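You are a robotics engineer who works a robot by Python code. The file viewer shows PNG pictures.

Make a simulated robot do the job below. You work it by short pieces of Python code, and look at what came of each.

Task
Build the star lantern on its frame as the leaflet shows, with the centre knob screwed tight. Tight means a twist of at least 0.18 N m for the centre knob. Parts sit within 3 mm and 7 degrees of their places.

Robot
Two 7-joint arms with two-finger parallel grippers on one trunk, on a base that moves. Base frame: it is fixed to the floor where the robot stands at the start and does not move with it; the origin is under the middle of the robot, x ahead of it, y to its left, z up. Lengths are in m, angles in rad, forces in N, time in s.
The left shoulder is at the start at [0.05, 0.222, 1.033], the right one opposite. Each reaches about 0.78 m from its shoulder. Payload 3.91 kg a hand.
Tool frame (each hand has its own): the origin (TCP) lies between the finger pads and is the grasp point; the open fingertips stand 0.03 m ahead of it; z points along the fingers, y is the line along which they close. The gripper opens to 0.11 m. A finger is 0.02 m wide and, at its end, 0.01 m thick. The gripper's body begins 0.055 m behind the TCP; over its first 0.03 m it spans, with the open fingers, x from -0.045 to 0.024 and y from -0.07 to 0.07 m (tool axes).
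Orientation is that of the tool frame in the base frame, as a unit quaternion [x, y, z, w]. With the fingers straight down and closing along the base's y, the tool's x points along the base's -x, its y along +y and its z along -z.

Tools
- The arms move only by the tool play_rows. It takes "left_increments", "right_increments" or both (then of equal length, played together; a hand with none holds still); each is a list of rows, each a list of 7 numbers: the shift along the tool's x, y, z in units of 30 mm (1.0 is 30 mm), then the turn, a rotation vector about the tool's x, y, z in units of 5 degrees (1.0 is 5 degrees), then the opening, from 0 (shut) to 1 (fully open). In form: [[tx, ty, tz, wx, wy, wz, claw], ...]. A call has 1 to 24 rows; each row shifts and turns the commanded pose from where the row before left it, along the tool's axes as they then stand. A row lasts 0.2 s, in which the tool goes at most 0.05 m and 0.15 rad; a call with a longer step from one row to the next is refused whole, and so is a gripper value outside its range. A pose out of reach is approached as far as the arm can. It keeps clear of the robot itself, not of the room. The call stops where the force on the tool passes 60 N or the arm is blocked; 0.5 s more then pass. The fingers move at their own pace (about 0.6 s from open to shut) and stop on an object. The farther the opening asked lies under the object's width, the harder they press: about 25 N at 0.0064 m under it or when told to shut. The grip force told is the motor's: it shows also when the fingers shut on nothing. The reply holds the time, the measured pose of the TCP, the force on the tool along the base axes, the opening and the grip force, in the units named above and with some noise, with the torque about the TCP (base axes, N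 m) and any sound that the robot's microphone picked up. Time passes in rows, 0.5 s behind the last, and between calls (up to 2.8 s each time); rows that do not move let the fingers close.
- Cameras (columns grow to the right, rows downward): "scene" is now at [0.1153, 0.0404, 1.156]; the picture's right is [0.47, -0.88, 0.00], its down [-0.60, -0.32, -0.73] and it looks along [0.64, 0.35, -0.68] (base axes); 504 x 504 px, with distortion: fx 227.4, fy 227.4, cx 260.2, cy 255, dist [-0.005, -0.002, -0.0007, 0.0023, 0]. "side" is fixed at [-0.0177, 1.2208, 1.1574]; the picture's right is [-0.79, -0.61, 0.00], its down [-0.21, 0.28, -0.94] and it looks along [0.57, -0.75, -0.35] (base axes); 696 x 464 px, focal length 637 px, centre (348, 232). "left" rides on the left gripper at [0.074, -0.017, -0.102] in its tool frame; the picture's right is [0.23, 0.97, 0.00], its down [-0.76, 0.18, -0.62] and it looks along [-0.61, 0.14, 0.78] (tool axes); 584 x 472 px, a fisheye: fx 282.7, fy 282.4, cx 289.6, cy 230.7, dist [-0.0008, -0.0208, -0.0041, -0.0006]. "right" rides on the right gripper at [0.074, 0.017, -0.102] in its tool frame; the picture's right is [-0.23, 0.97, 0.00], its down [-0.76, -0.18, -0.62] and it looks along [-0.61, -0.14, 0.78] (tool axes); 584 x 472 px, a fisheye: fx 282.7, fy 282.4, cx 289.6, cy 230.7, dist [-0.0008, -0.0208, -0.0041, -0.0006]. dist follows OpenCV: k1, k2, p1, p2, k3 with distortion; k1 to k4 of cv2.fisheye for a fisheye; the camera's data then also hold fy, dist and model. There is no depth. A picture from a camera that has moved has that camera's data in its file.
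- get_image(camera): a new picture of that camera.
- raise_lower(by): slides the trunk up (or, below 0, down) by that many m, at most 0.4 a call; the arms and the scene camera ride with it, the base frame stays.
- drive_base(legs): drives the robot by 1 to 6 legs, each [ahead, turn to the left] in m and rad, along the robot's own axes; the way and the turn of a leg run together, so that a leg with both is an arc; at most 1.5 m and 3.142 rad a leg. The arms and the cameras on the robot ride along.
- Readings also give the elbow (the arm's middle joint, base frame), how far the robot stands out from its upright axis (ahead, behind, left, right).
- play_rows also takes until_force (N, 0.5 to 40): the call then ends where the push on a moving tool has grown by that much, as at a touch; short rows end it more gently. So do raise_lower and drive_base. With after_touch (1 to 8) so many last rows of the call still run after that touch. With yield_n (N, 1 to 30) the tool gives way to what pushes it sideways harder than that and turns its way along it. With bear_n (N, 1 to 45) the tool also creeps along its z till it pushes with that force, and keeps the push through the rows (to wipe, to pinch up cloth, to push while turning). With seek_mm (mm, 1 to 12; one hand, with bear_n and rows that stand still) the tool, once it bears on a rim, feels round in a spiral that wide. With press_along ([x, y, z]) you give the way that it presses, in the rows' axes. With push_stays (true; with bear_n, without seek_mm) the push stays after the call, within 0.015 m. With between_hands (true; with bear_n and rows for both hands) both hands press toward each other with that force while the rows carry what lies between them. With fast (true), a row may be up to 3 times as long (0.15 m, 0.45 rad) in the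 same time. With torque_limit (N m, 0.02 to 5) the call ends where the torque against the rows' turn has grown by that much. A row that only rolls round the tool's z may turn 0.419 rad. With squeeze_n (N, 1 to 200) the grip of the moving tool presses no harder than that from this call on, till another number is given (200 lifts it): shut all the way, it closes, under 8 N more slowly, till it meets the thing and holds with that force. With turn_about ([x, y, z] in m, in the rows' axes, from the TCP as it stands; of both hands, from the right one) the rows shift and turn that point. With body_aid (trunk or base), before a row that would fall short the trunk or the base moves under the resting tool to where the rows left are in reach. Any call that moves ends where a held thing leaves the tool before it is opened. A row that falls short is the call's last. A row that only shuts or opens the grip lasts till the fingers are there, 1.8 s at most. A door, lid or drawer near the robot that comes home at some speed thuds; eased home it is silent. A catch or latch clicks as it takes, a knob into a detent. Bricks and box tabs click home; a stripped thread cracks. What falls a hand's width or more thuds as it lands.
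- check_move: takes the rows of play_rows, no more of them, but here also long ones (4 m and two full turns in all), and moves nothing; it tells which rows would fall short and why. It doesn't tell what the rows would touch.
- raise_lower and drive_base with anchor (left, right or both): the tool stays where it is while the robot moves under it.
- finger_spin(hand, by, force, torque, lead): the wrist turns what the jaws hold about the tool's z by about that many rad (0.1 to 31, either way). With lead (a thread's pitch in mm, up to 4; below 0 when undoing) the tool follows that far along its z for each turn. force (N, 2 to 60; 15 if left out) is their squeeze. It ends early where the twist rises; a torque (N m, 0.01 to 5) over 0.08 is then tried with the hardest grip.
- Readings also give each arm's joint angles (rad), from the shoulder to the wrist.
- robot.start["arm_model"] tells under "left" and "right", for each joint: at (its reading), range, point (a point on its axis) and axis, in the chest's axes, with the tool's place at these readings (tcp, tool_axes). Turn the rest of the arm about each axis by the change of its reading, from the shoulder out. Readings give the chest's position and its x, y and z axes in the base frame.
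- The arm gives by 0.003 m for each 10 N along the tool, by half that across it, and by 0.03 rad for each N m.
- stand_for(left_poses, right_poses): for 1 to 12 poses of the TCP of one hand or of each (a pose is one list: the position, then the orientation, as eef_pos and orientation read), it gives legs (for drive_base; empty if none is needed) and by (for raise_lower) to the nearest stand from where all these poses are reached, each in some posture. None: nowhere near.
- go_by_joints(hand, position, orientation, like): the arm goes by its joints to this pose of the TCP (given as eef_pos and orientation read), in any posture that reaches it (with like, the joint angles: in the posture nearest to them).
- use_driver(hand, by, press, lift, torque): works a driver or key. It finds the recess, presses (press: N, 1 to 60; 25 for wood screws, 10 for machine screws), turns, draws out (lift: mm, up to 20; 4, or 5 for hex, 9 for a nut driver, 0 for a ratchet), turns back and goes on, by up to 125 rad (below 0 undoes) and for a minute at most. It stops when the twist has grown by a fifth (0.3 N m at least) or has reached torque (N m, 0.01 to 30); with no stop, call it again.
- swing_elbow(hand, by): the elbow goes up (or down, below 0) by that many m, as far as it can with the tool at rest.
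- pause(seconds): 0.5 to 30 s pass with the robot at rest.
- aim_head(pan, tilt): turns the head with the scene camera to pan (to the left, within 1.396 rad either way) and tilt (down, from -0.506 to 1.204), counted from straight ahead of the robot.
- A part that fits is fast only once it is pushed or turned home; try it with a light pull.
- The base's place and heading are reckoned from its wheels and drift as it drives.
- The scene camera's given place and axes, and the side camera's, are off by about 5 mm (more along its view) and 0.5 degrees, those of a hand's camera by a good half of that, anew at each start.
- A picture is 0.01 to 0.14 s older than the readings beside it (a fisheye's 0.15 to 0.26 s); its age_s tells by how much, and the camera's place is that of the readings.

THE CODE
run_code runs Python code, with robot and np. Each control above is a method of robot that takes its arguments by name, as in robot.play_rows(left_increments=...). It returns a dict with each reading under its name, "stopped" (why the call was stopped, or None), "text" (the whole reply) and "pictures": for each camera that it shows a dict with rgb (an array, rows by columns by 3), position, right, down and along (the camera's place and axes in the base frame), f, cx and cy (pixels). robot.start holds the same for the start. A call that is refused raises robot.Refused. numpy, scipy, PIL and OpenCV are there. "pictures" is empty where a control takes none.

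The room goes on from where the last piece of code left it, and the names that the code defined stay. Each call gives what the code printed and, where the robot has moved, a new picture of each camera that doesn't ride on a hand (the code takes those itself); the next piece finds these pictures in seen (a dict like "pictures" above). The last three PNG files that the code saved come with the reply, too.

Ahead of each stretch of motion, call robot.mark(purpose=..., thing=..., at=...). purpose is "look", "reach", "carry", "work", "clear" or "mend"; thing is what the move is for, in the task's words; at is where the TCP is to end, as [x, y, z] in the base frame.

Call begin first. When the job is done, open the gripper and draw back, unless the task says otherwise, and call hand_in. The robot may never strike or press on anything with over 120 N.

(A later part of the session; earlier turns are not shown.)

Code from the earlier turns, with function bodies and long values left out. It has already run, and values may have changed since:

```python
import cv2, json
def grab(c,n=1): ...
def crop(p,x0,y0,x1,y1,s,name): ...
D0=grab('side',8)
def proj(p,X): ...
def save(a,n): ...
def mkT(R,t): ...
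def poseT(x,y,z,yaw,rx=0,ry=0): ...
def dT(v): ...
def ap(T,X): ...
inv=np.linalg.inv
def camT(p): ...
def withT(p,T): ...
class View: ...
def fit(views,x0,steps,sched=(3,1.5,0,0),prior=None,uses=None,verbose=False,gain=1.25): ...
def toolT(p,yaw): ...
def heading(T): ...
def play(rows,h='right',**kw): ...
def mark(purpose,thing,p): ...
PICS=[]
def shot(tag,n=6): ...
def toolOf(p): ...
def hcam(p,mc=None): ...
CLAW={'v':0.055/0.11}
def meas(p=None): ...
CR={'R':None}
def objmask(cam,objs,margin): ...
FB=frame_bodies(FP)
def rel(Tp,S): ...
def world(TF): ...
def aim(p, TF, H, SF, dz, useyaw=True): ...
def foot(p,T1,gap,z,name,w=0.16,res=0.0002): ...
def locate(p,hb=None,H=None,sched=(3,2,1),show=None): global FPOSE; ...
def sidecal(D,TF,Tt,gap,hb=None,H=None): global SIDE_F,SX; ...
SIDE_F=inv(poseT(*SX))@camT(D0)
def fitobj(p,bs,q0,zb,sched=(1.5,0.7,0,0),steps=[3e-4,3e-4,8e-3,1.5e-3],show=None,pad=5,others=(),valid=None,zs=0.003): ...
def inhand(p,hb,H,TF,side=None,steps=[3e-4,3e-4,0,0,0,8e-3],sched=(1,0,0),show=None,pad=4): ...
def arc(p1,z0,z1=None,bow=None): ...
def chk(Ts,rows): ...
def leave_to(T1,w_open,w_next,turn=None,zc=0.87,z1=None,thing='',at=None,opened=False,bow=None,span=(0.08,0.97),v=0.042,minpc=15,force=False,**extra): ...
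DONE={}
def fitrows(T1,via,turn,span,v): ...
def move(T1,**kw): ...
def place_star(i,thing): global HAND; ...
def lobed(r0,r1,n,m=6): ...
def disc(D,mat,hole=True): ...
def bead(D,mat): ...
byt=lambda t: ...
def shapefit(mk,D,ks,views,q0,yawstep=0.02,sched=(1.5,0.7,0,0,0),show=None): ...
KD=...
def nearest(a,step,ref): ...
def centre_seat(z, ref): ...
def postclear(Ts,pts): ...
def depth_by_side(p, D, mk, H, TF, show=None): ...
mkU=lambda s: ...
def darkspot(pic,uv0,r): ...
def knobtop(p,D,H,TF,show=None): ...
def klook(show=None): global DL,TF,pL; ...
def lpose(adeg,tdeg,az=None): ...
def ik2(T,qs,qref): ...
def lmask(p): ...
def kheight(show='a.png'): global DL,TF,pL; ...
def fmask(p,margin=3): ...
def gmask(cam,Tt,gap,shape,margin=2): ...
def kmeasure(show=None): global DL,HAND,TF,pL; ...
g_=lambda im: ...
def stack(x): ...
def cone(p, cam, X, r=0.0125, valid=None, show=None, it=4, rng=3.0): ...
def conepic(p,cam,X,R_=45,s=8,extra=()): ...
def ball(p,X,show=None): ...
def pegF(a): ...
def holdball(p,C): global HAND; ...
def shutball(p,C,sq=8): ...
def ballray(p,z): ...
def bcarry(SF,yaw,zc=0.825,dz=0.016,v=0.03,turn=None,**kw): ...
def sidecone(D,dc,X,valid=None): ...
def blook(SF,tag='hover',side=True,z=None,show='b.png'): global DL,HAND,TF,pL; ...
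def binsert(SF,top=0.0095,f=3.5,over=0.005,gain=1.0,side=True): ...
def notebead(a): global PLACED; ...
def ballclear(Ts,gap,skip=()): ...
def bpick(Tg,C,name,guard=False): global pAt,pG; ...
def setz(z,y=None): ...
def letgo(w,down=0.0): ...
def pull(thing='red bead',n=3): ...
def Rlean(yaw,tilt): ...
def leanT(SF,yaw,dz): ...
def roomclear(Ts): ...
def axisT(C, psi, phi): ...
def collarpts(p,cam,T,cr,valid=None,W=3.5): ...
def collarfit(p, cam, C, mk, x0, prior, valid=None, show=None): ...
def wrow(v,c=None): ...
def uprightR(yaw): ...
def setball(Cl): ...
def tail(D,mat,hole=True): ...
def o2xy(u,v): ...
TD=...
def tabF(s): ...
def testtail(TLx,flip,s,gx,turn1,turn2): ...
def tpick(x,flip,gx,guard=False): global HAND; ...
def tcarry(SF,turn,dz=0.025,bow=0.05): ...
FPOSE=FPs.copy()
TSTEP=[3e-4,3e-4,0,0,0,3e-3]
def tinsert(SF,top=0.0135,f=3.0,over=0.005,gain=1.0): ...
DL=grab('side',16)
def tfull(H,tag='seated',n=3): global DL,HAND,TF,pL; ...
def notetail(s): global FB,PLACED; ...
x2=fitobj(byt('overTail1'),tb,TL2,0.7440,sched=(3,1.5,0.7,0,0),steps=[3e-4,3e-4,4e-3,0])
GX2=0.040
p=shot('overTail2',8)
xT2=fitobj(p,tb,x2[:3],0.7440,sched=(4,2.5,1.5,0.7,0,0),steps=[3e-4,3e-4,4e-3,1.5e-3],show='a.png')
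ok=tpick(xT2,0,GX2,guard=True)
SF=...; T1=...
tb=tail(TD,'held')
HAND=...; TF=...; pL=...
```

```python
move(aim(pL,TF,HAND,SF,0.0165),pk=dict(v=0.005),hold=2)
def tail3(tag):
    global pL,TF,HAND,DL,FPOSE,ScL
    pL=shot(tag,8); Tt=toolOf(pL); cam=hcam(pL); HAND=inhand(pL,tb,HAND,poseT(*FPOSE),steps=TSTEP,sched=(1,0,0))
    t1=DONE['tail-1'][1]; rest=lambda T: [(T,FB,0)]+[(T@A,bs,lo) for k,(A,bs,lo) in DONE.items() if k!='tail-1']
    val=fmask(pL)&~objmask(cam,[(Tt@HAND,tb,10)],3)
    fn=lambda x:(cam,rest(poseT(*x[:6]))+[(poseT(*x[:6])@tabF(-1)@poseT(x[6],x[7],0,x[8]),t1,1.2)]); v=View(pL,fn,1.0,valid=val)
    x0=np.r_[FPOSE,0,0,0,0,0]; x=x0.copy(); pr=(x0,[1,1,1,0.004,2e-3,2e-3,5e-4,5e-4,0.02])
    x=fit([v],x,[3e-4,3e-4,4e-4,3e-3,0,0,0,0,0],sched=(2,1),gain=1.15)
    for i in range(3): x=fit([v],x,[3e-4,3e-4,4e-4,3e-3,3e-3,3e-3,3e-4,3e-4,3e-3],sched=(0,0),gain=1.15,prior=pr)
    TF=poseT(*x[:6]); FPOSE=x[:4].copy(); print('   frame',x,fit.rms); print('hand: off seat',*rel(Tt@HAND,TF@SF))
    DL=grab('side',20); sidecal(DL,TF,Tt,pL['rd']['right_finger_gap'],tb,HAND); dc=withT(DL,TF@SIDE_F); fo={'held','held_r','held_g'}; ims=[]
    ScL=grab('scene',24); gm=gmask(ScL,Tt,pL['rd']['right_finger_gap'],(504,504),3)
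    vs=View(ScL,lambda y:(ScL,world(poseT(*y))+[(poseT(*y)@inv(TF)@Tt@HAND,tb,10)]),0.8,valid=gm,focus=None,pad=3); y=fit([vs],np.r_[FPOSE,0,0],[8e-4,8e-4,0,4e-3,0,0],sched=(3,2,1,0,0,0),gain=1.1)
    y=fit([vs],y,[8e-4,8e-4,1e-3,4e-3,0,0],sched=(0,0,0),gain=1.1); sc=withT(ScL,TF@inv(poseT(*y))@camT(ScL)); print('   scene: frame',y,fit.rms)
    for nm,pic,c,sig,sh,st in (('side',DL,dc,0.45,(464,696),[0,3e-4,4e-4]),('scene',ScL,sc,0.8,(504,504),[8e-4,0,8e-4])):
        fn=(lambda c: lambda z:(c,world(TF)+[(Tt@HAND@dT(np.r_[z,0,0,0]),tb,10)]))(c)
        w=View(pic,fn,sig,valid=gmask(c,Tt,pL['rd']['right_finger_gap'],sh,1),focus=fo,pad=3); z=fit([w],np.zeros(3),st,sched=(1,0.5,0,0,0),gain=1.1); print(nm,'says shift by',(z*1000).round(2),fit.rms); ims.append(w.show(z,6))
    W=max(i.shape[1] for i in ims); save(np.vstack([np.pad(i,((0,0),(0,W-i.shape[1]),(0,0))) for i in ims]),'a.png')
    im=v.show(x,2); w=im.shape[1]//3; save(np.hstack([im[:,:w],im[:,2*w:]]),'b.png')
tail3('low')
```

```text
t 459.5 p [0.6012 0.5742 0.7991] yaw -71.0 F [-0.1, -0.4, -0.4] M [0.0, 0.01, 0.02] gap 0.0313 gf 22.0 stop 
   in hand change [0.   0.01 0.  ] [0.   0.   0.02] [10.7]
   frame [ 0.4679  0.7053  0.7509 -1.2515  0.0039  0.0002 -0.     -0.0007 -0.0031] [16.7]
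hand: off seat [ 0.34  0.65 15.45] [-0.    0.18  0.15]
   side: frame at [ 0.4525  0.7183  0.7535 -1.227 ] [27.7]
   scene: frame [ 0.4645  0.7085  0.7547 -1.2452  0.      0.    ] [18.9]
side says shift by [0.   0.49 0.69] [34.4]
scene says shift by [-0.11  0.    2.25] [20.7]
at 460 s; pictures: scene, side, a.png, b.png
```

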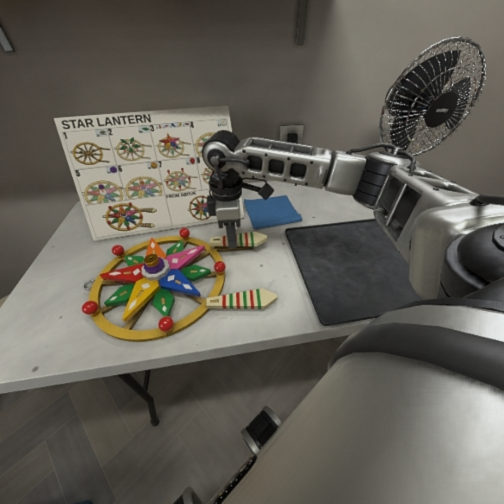

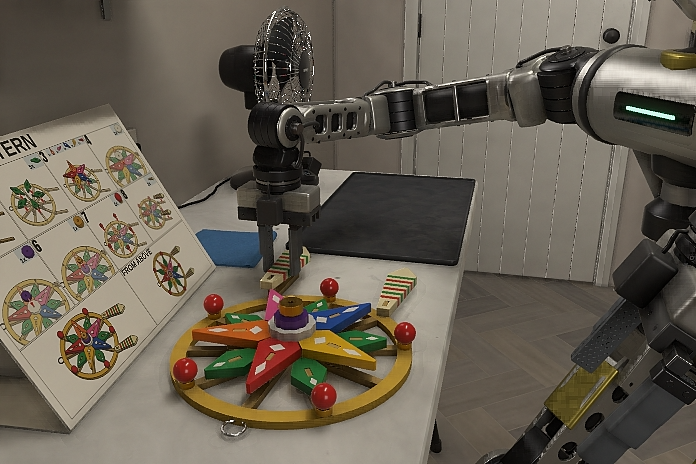

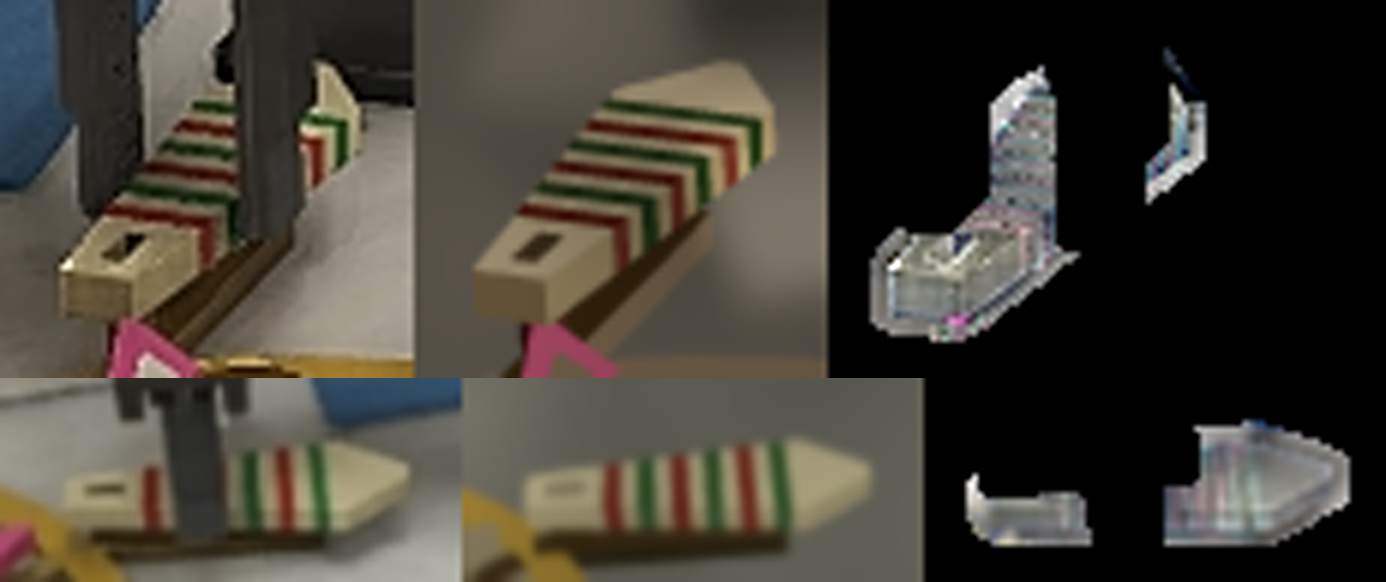

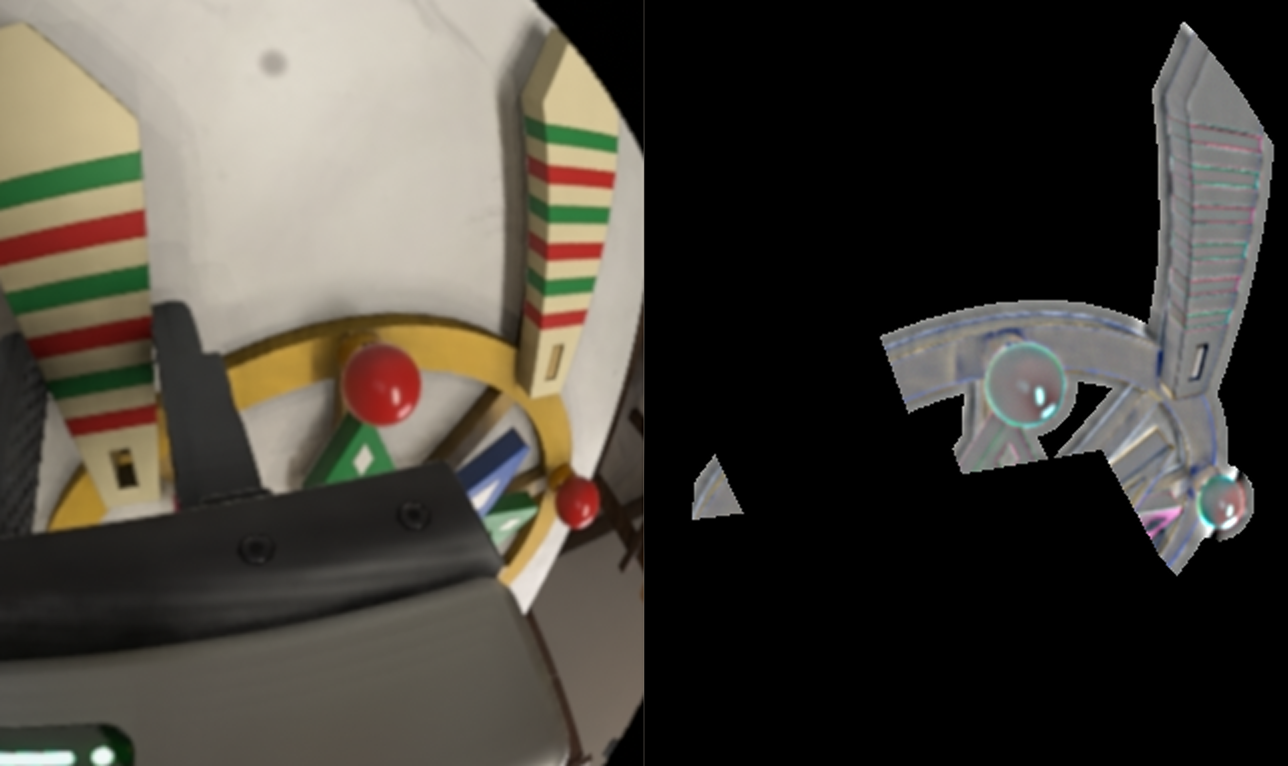

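```python
HAND0=HAND.copy(); HAND=HAND@dT(np.array([-0.0001,0.0003,0.0005,0,0,0]))
h=(inv(TF@SF)@toolOf(pL)@HAND)[2,3]; h1=0.0140; T1=aim(pL,TF,HAND,SF,h1,False); M=meas(); T1[:2,3]=M[:2,3]+0.9*(T1[:2,3]-M[:2,3]); mark('work','striped tail',T1[:3,3]-[0,0,h1])
r=move(T1,pk=dict(v=0.004,nmin=1),tail=[wrow([0,0,-0.002])]*2+[wrow([0,0,-0.003])]*3+[wrow([0,0,-0.0015])]*5,until_force=4); CR['R']=T1[:3,:3].copy()
tfull(HAND0)
```

```text
t 462.4 p [0.5997 0.5747 0.7841] yaw -71.0 F [-0.5, 0.0, 0.9] M [-0.04, 0.03, -0.02] gap 0.0313 gf 22.2 stop stopped in row 12 (right hand): the force on the tool changed by as much as was asked; the comm
   frame [ 0.4685  0.7067  0.7507 -1.2506  0.0016 -0.0013] [17.2] 0
   in hand change [-0.37 -0.05 -0.21] [-0.57  0.46 -0.02] [9.2]
   in hand change [-0.13 -0.06  0.06] [-0.31  0.25  0.01] [8.7]
   in hand change [0.03 0.14 0.09] [ 0.36  0.03 -0.07] [8.8]
slot vs seat [-0.43 -0.68 -0.23] [-0.43  1.1   0.04] arm end [91.25 -0.61 -1.99] tcp [40.55 -1.08 33.38]
at 462 s; pictures: scene, side, a.png, b.png
```

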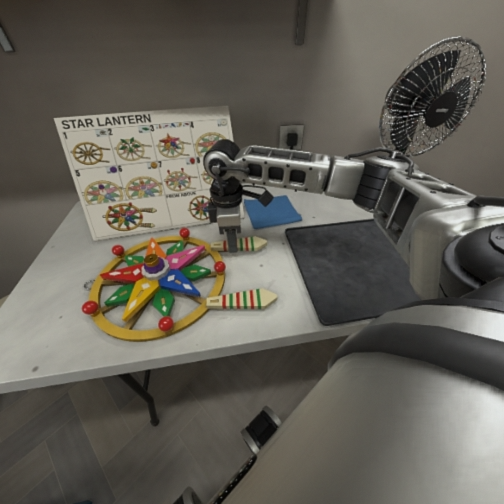

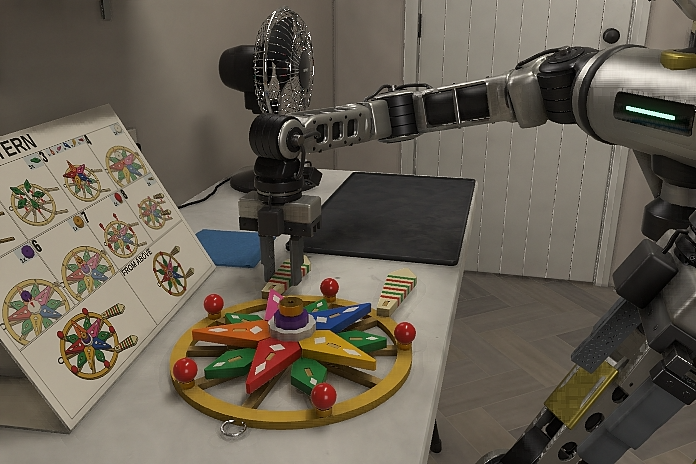

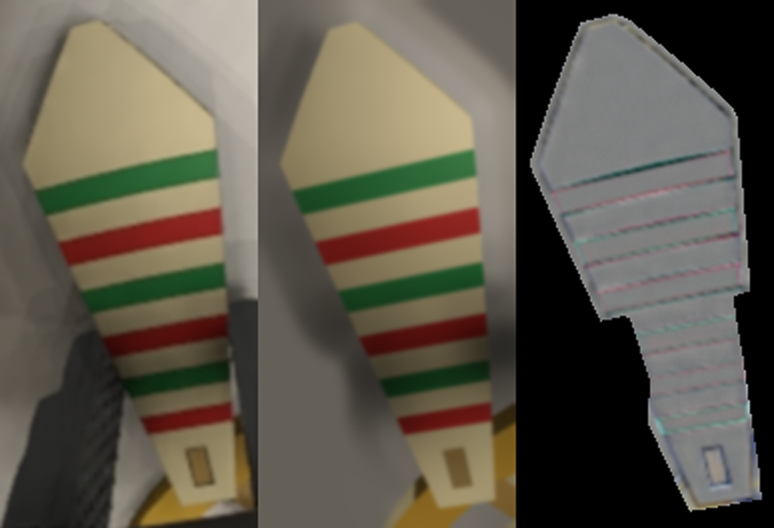

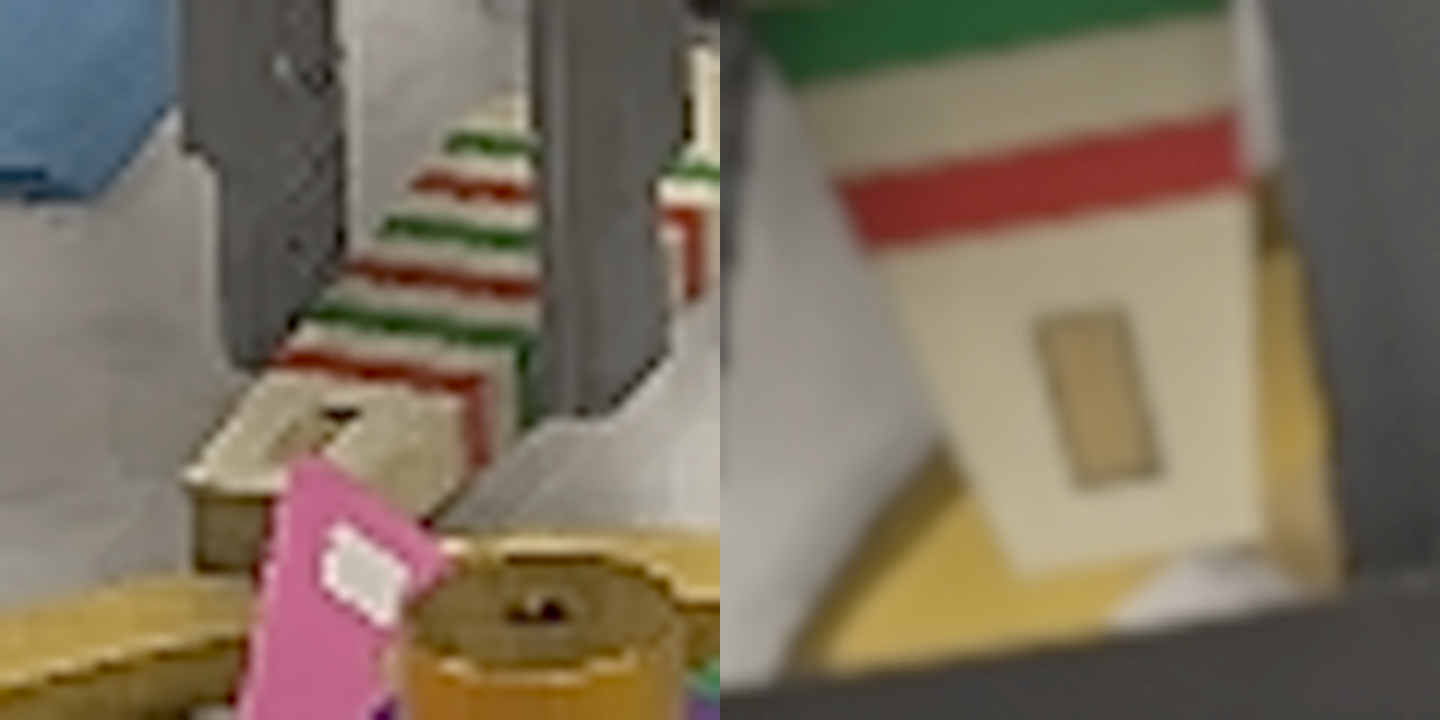

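```python
notetail(1); CR['R']=meas()[:3,:3].copy()
kb0=disc(KD,'knob'); pk0=[q for q in PICS if q['tag']=='knob'][-1]
T1=toolT([FPOSE[0],FPOSE[1],0.864],np.deg2rad(0.8)); via=arc(T1[:3,3],0.885,0.885); pk,Ts,rows,ex=fitrows(T1,via,None,(0.2,0.95),0.03)
print(len(rows),ballclear(Ts,0.045),roomclear(Ts),chk(Ts,rows)); print(np.array([T[:3,3] for T in Ts]))
leave_to.thing='striped tail'
r=leave_to(T1,0.045,0.045,zc=0.885,z1=0.885,thing='centre knob',at=[FPOSE[0],FPOSE[1],0.831],span=(0.2,0.95),v=0.03)
if r is not None:
    p=shot('overKnob2',10); TF=locate(p,sched=(4,3,2,1)); save(cv2.resize(p['rgb'],None,fx=2,fy=2,interpolation=cv2.INTER_CUBIC),'b.png')
    best=None
    for a0 in (0,12,24):
        xk2=fitobj(p,kb0,np.r_[ap(TF,[0,0,0.05])[:2],np.deg2rad(a0)],TF[2,3]+0.0487,sched=(1,0,0,0),steps=[3e-4,3e-4,0.02,0],others=[(T,b,lo-10) for T,b,lo in world(TF)[:1]+[(TF@A,b,lo) for k,(A,b,lo) in DONE.items() if k!='knob']],show='a.png')
```

```text
16 {} {'leaflet': 99, 'fan': 340, 'fanbase': 412, 'stack': 23, 'table': 15, 'left': 340} every row is in reach
[[0.6005 0.5734 0.7844]
 [0.6005 0.5734 0.7988]
 [0.6004 0.5736 0.8275]
 [0.5991 0.5749 0.8519]
 [0.5925 0.5816 0.8701]
 [0.5792 0.595  0.8786]
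 [0.5647 0.6096 0.8818]
 [0.55   0.6244 0.8833]
 [0.5353 0.6393 0.884 ]
 [0.5206 0.6541 0.8843]
 [0.5059 0.669  0.8842]
 [0.4911 0.6838 0.8837]
 [0.4765 0.6986 0.8819]
 [0.4686 0.7066 0.8726]
 [0.4685 0.7067 0.864 ]]
   rows 16 0.13 {} post clearance 36.3 
t 463.0 p [0.5998 0.5746 0.784 ] yaw -71.0 F [-0.3, 0.2, -0.4] M [-0.03, 0.03, -0.03] gap 0.0453 gf 0.0 stop 
t 466.3 p [0.4669 0.7079 0.8626] yaw 0.8 F [-0.2, 0.3, 0.7] M [0.03, 0.01, 0.0] gap 0.0453 gf 0.0 stop 
   q [1.433, 0.419, -1.306, 1.415, -1.728, 1.758, 1.894]
   frame [ 0.4663  0.7068  0.7504 -1.2482 -0.0009 -0.002 ] [13.0] 1
   part [ 0.466   0.7068 -0.0897  0.7991] [13.4]
   part [0.4661 0.7068 0.1125 0.7991] [15.0]
   part [0.466  0.7068 0.494  0.7991] [13.4]
at 466 s; pictures: scene, side, b.png, a.png
```

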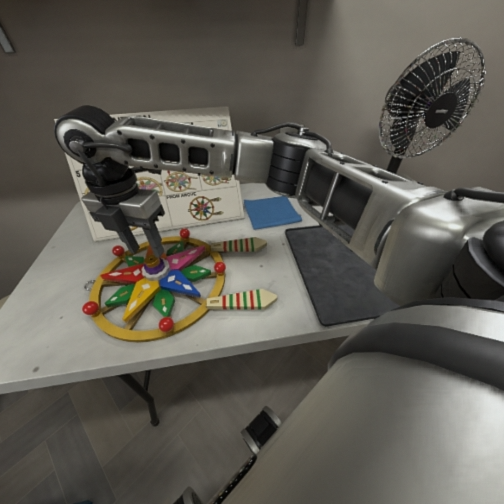

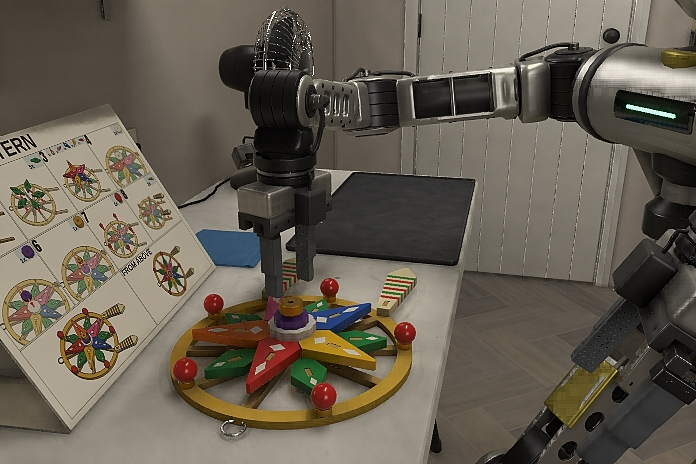

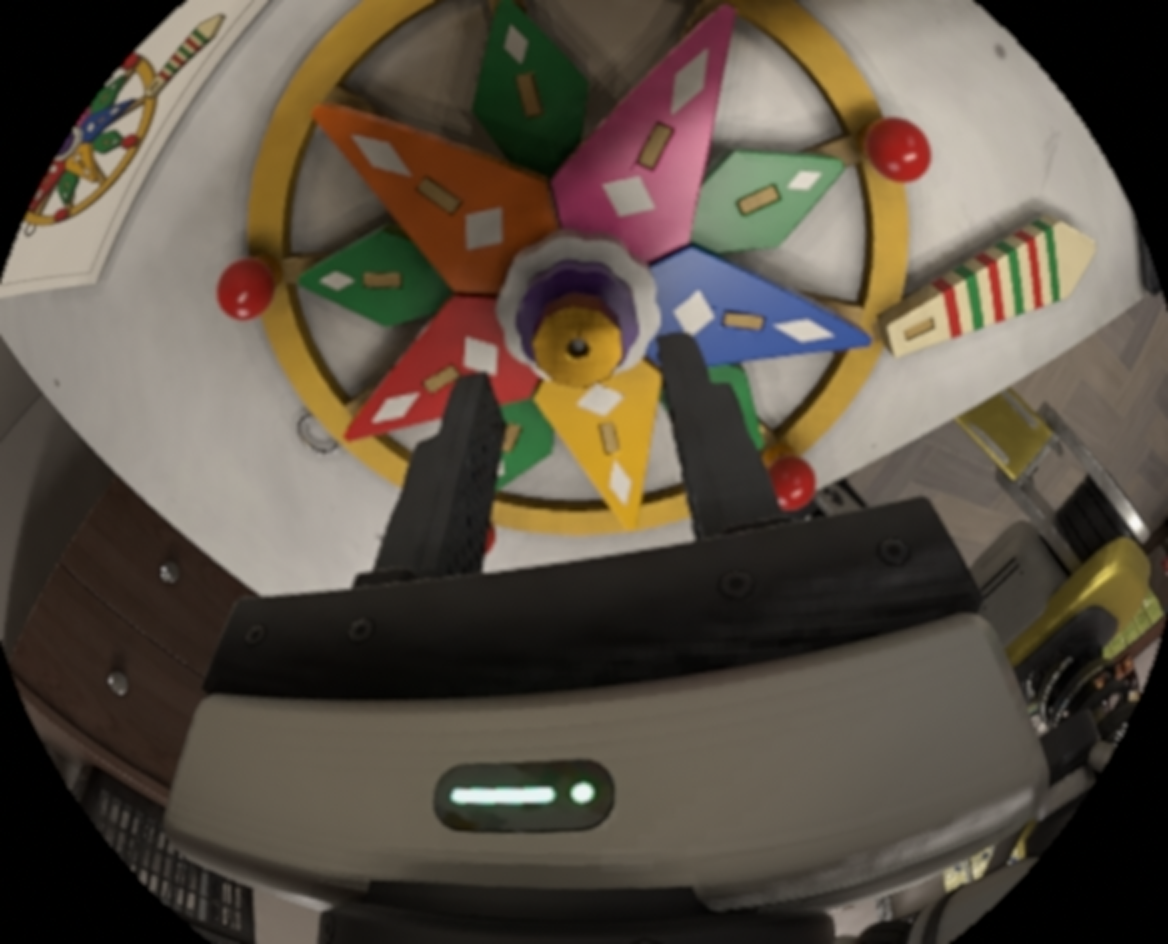

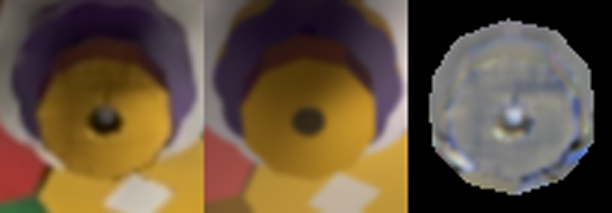

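```python
others=lambda TF:[(T,b,lo-10) for T,b,lo in world(TF)[:1]+[(TF@A,b,lo) for k,(A,b,lo) in DONE.items() if k!='knob']]
def kfit(tag,a0):
    global TF
    p=shot(tag,10); TF=locate(p,sched=(3,2,1)); x=np.r_[ap(TF,[0,0,0.05])[:2],a0]
    for k in range(3): x=fitobj(p,kb0,x[:3],TF[2,3]+0.0487,sched=(1,0,0,0) if k==0 else (0,0,0),steps=[3e-4,3e-4,0.02,0],others=others(TF),show='a.png',valid=fmask(p,2))
    Tt=toolOf(p); l=ap(inv(Tt),[x[0],x[1],x[3]+0.007]); print('knob in tool',l*1000,'yaw to hand',np.rad2deg(x[2]-heading(Tt)),'to frame',np.rad2deg(x[2]-heading(TF)),'frame yaw',np.rad2deg(heading(TF))); return p,x,l
Tg=toolT([0.466,0.7068,0.8315],np.deg2rad(-7)); r=move(Tg,via=[Tg[:3,3]+[0,0,0.015]],pk=dict(v=0.008),hold=2)
p,xk2,l=kfit('atKnob2',np.deg2rad(-6.5))
```

```text
t 468.0 p [0.4668 0.7083 0.8306] yaw -6.7 F [0.4, 0.6, 0.0] M [0.03, 0.0, -0.02] gap 0.0453 gf 0.1 stop 
   frame [ 0.465   0.7072  0.7509 -1.2498 -0.0013 -0.0018] [13.1] 1
   part [ 0.4647  0.7072 -0.1146  0.7996] [10.3]
   part [ 0.4647  0.7072 -0.1166  0.7996] [10.1]
   part [ 0.4646  0.7072 -0.1181  0.7996] [10.2]
knob in tool [-0.8883  0.8782 25.6877] yaw to hand 0.058187155005333294 to frame 64.83813139952696 frame yaw -71.60554626265684
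at 468 s; pictures: scene, side, a.png
```

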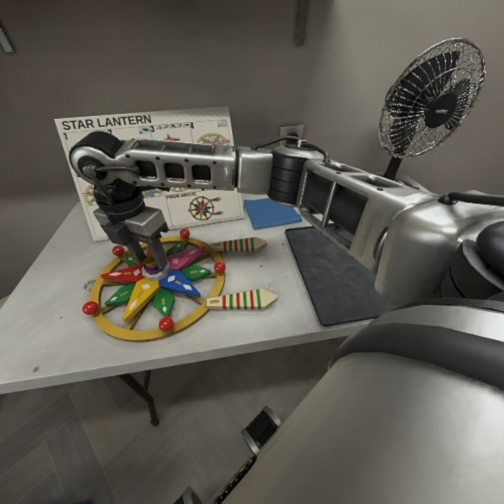

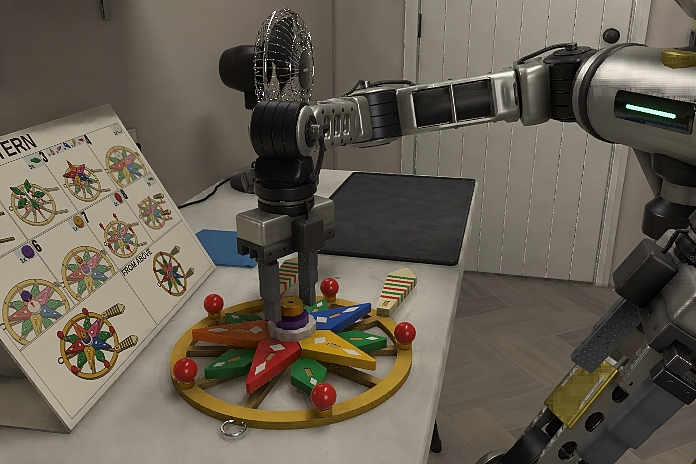

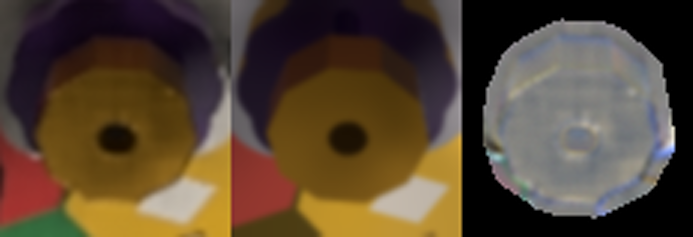

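```python
mark('work','centre knob',meas()[:3,3])
r=play([[0,0,0,0,0,0,0.0]],squeeze_n=200); CLAW['v']=0.0
if abs(r['right_torque'][2])<0.1 and 0.024<r['right_finger_gap']<0.03:
    r=play([[0,0,0,0,0,0,0.0]]*4+[[0,0,0,0,0,0.12,0.0]]*16,bear_n=8,torque_limit=0.23); print(r['text'].split('head pan')[1]); print(r.get('right_mean force'))
    p,xk2,l=kfit('knobTest',xk2[2])
```

```text
t 469.0 p [0.4669 0.7084 0.8307] yaw -6.7 F [0.4, 1.4, -0.5] M [-0.03, -0.06, 0.0] gap 0.0277 gf 25.1 stop 
t 473.3 p [0.4668 0.7089 0.8284] yaw -16.3 F [1.5, -0.8, 7.0] M [-0.06, 0.01, 0.15] gap 0.0262 gf 25.4 stop 
, tilt: [-0.719, 0.782]
None
   frame [ 0.4663  0.7083  0.7496 -1.2605 -0.0003 -0.0005] [12.2] 0
   part [ 0.4661  0.7081 -0.1353  0.7983] [7.8]
   part [ 0.4661  0.7081 -0.1442  0.7983] [8.0]
   part [ 0.4661  0.7081 -0.1328  0.7983] [8.0]
knob in tool [-0.782  -0.2782 24.8295] yaw to hand 8.711649856532878 to frame 64.61391433884832 frame yaw -72.22119071072017
at 473 s; pictures: scene, side, a.png
```

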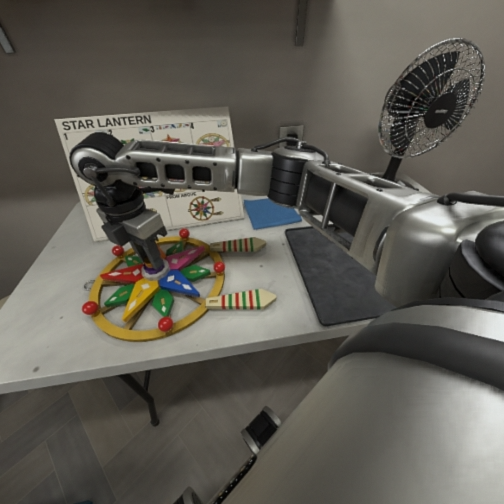

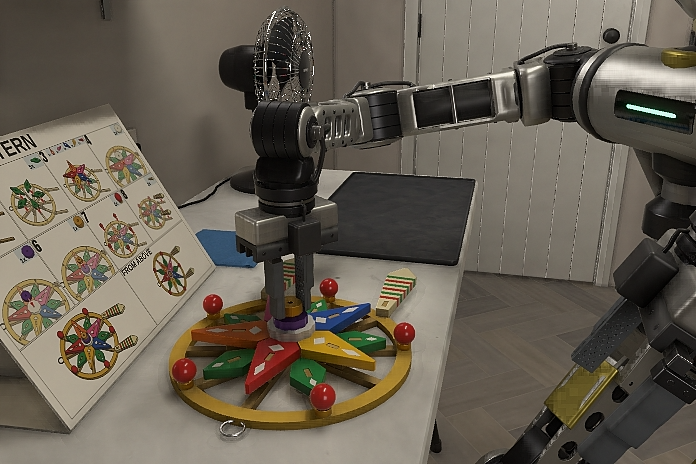

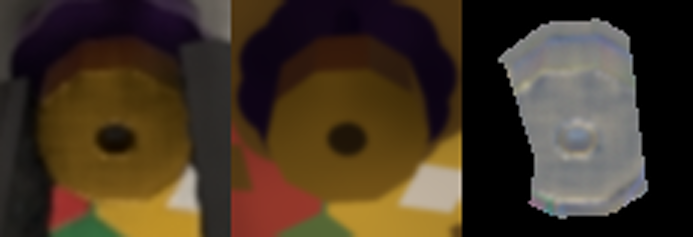

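```python
CLAW['v']=0.012/0.11
r=play([[0,0,0,0,0,0,CLAW['v']]]*3); print(r.get('right_mean force'))
```

```text
t 474.4 p [0.4668 0.7089 0.8284] yaw -16.3 F [-0.6, 1.0, -0.3] M [0.0, -0.01, -0.01] gap 0.0262 gf 24.8 stop 
[-0.04, 0.21, 0.32]
at 474 s; pictures: scene, side
```

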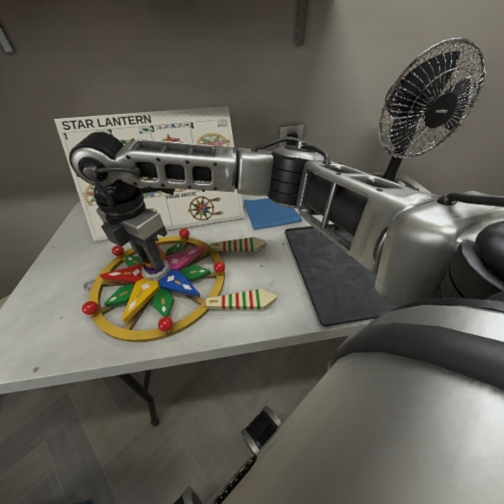

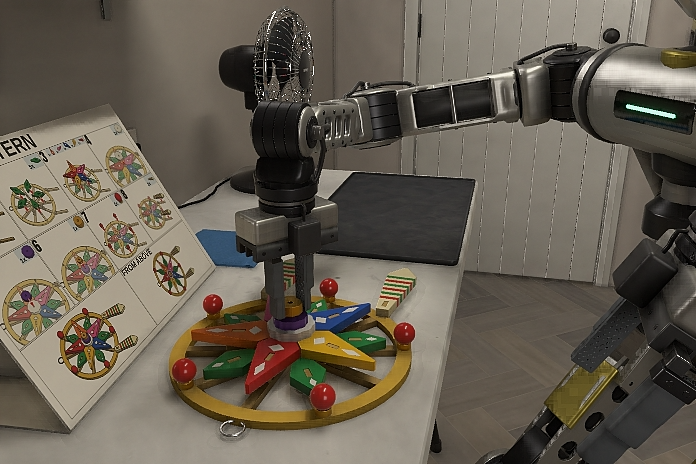

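```python
r=play([[0,0,0,0,0,0,CLAW['v']]]*3+[[0,0,0,0,0,0.23,CLAW['v']]]*9,bear_n=8,torque_limit=0.23); print(r['text'].split('head pan')[1])
p,xk2,l=kfit('knobTest',xk2[2])
```

```text
t 476.1 p [0.4669 0.7089 0.8283] yaw -17.7 F [-0.1, -0.2, 0.3] M [-0.09, -0.08, -0.05] gap 0.0261 gf 24.9 stop stopped in row 6 (right hand): the torque grew by the amount asked; the commanded pose is now t
, tilt: [-0.719, 0.782]
stopped in row 6 (right hand): the torque grew by the amount asked; the commanded pose is now the measured one
   frame [ 0.467   0.7097  0.7511 -1.2477 -0.0002 -0.0005] [12.3] 0
   part [ 0.4667  0.7095 -0.1336  0.7998] [7.7]
   part [ 0.4667  0.7095 -0.1387  0.7998] [7.7]
   part [ 0.4667  0.7096 -0.142   0.7998] [7.7]
knob in tool [-0.689  -0.2967 24.7211] yaw to hand 9.62636961070162 to frame 63.347189743106725 frame yaw -71.48533201766918
at 476 s; pictures: scene, side, a.png
```

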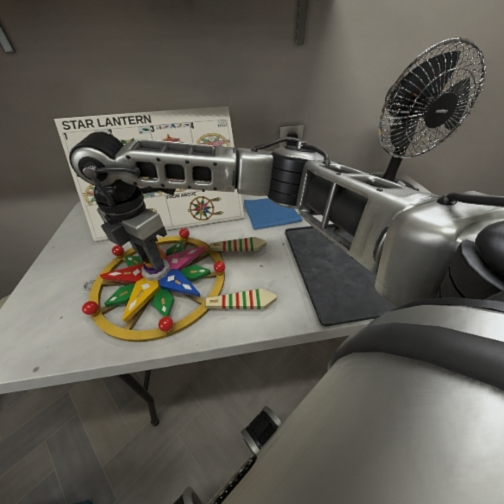

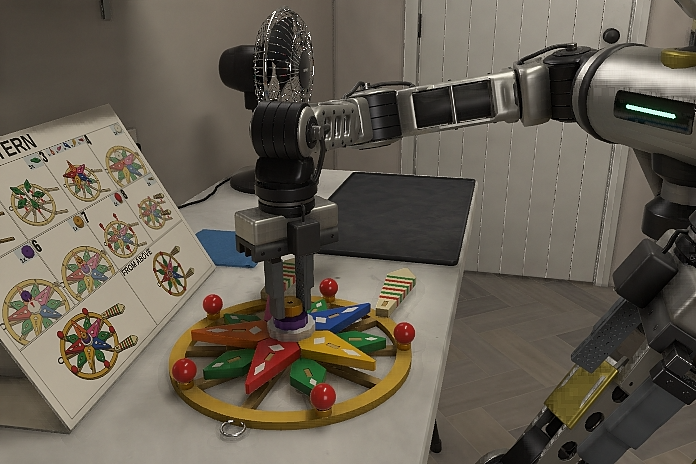

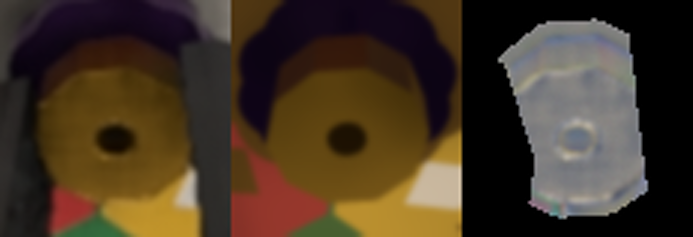

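```python
CR['R']=meas()[:3,:3].copy(); T1=toolT([0.57,0.33,0.93],np.deg2rad(-10)); via=arc(T1[:3,3],0.93,0.93); pk,Ts,rows,ex=fitrows(T1,via,None,(0.2,0.95),0.04); t=chk(Ts,rows); print(len(rows),roomclear(Ts),t)
if 'every row' in t:
    mark('clear','centre knob',T1[:3,3]); CLAW['v']=0.044/0.11; play([[0,0,0,0,0,0,CLAW['v']]]); M=meas()
    cl=lambda Ts:(0.044+0.066*np.clip((np.array([np.linalg.norm(T[:3,3]-M[:3,3]) for T in Ts])-0.06)/0.2,0,1))/0.11
    r=move(T1,claw=1.0,via=via,claws=cl,hold=1,pk=pk,**ex)
Df=grab('side',20); Sf=grab('scene',20)
crop(Df,150,235,440,450,5,'a.png'); crop(Sf,50,100,300,350,5,'b.png')
```

```text
16 {'leaflet': 168, 'fan': 229, 'fanbase': 352, 'stack': 6, 'table': 62, 'left': 344} every row is in reach
t 476.6 p [0.4668 0.7089 0.8284] yaw -17.2 F [0.8, 1.0, 0.7] M [-0.01, 0.0, 0.0] gap 0.0442 gf 0.0 stop 
t 479.9 p [0.5737 0.3332 0.9268] yaw -10.0 F [0.7, 0.3, 0.2] M [0.0, 0.02, 0.01] gap 0.11 gf 0.1 stop
at 480 s; pictures: scene, side, a.png, b.png
```

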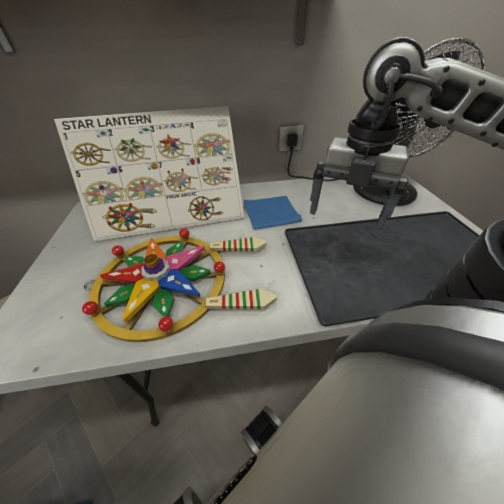

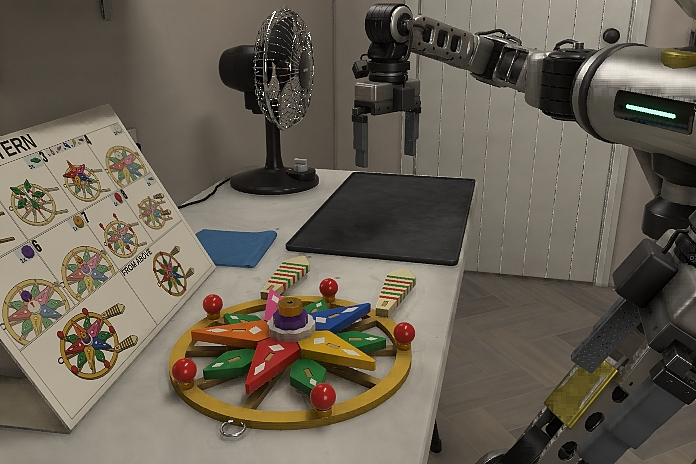

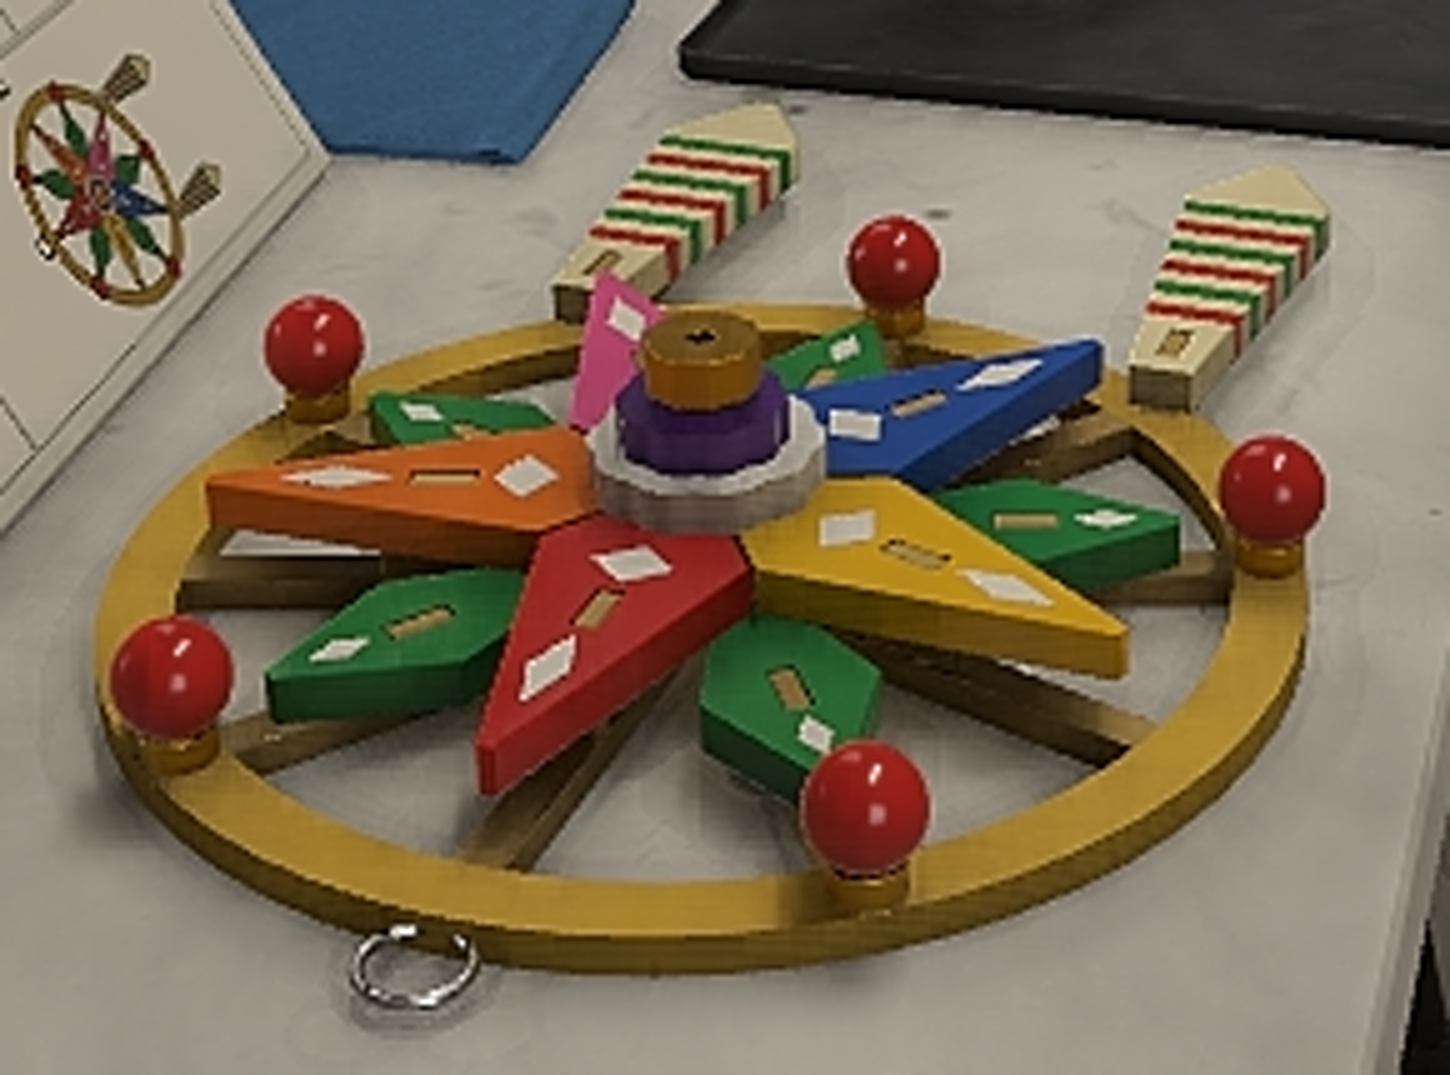

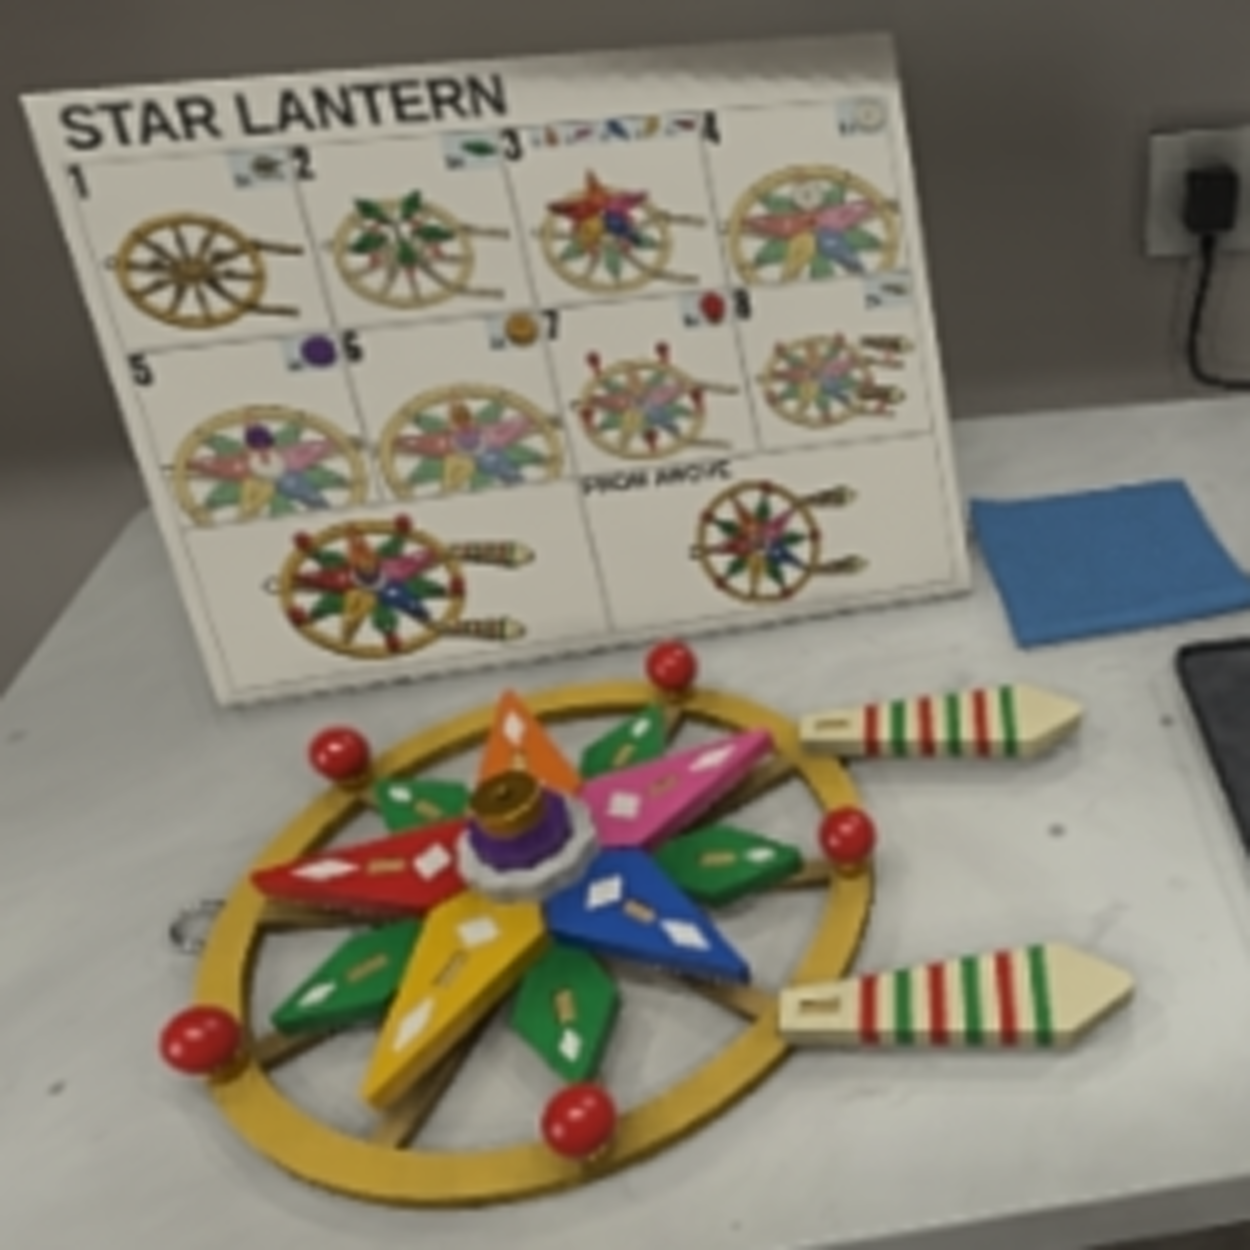

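```python
Rf=grab('right',8); q=[x for x in PICS if x['tag']=='knobTest'][-1]; TF=locate(q); sidecal(Df,TF,meas(),0.11); dc=withT(Df,TF@SIDE_F); q2=byt('overKnob2'); TF2=locate(q2); c2=hcam(q2)
for k,(T,bs,lo) in DONE.items():
    own=set(b['mat'] for b in bs)|set(m for b in bs for _,m in b['decals'] if m!='tabtop'); nb=[dict(b,mat='X'+b['mat'],decals=[(d,'X'+m) for d,m in b['decals']],sides=[(a,b_,'X'+m) for a,b_,m in b.get('sides',())]) for b in bs]
    fo=set(b['mat'] for b in nb)|set(m for b in nb for _,m in b['decals'])
    sc=lambda F,x:[(F,FB,0)]+[(F@A,b,l) for kk,(A,b,l) in DONE.items() if kk!=k]+[(F@T@poseT(x[0],x[1],x[2],x[3]),nb,lo)]
    vs=[View(Df,lambda x:(dc,sc(TF,x)),0.45,focus=fo,pad=2)]; uv=proj(c2,ap(TF2@T,[0,0,0.012])); fm=fmask(q2,2); two=0<uv[0]<583 and 0<uv[1]<471 and fm[int(uv[1]),int(uv[0])]
    if two: vs.append(View(q2,lambda x:(c2,sc(TF2,x)),1.0,valid=fm,focus=fo,pad=3))
    rnd=isinstance(k,str) and not k.startswith('tail')
    x=fit(vs,np.zeros(4),[4e-4,4e-4,4e-4 if two else 0,0 if rnd else 8e-3],sched=(1,0,0,0),gain=1.1); print(k,bs[0]['mat'],'off mm',(x[:3]*1000).round(1),'deg',np.rad2deg(x[3]).round(1),'views',len(vs))
save(np.hstack([D0['rgb'][:,:520],Df['rgb'][:,:520]]),'a.png')
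```

```text
frame [ 0.467   0.7097  0.7511 -1.2473 -0.0004 -0.0005] [12.4] 0
   side: frame at [ 0.4528  0.7195  0.7535 -1.2262] [27.9]
   frame [ 0.4664  0.7068  0.7505 -1.248  -0.0004 -0.0012] [13.6] 0
0 pg off mm [-0.1 -0.2  0.3] deg -0.1 views 2
2 pg off mm [ 0.  -0.3 -0.6] deg -0.4 views 2
4 pg off mm [ 0.1 -0.  -0.1] deg 0.8 views 2
6 pg off mm [0.6 0.1 0. ] deg 0.7 views 1
8 pg off mm [-0.8 -0.7  0. ] deg 1.1 views 1
3 orange off mm [-0.1 -0.2  0.1] deg -0.2 views 2
1 pink off mm [ 0.2 -0.1 -0.3] deg -0.0 views 2
9 blue off mm [ 0.1 -0.   0.3] deg 0.1 views 2
7 yellow off mm [ 0.  -0.4  0.1] deg 0.1 views 2
5 red off mm [0.1 0.1 0.1] deg -0.1 views 2
w white off mm [0.2 0.3 1.1] deg 0.0 views 2
u purple off mm [-0.2  0.   0.4] deg 0.0 views 2
knob knob off mm [ 0.1 -0.1  0.4] deg 0.0 views 2
bead0 bead0_c off mm [-0.5 -0.4  0.2] deg 0.0 views 2
bead216 bead216_c off mm [-0.   0.1  0. ] deg 0.0 views 1
bead72 bead72_c off mm [-0.1 -0.3  0. ] deg 0.0 views 1
bead144 bead144_c off mm [-0.2 -0.6 -0.2] deg 0.0 views 2
bead288 bead288_c off mm [-1.   0.1  0. ] deg 0.0 views 1
tail-1 tail-1 off mm [ 0.2 -0.6  0.3] deg 0.2 views 2
tail1 tail1 off mm [0.5 0.7 0. ] deg -0.2 views 1
at 480 s; pictures: a.png
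```

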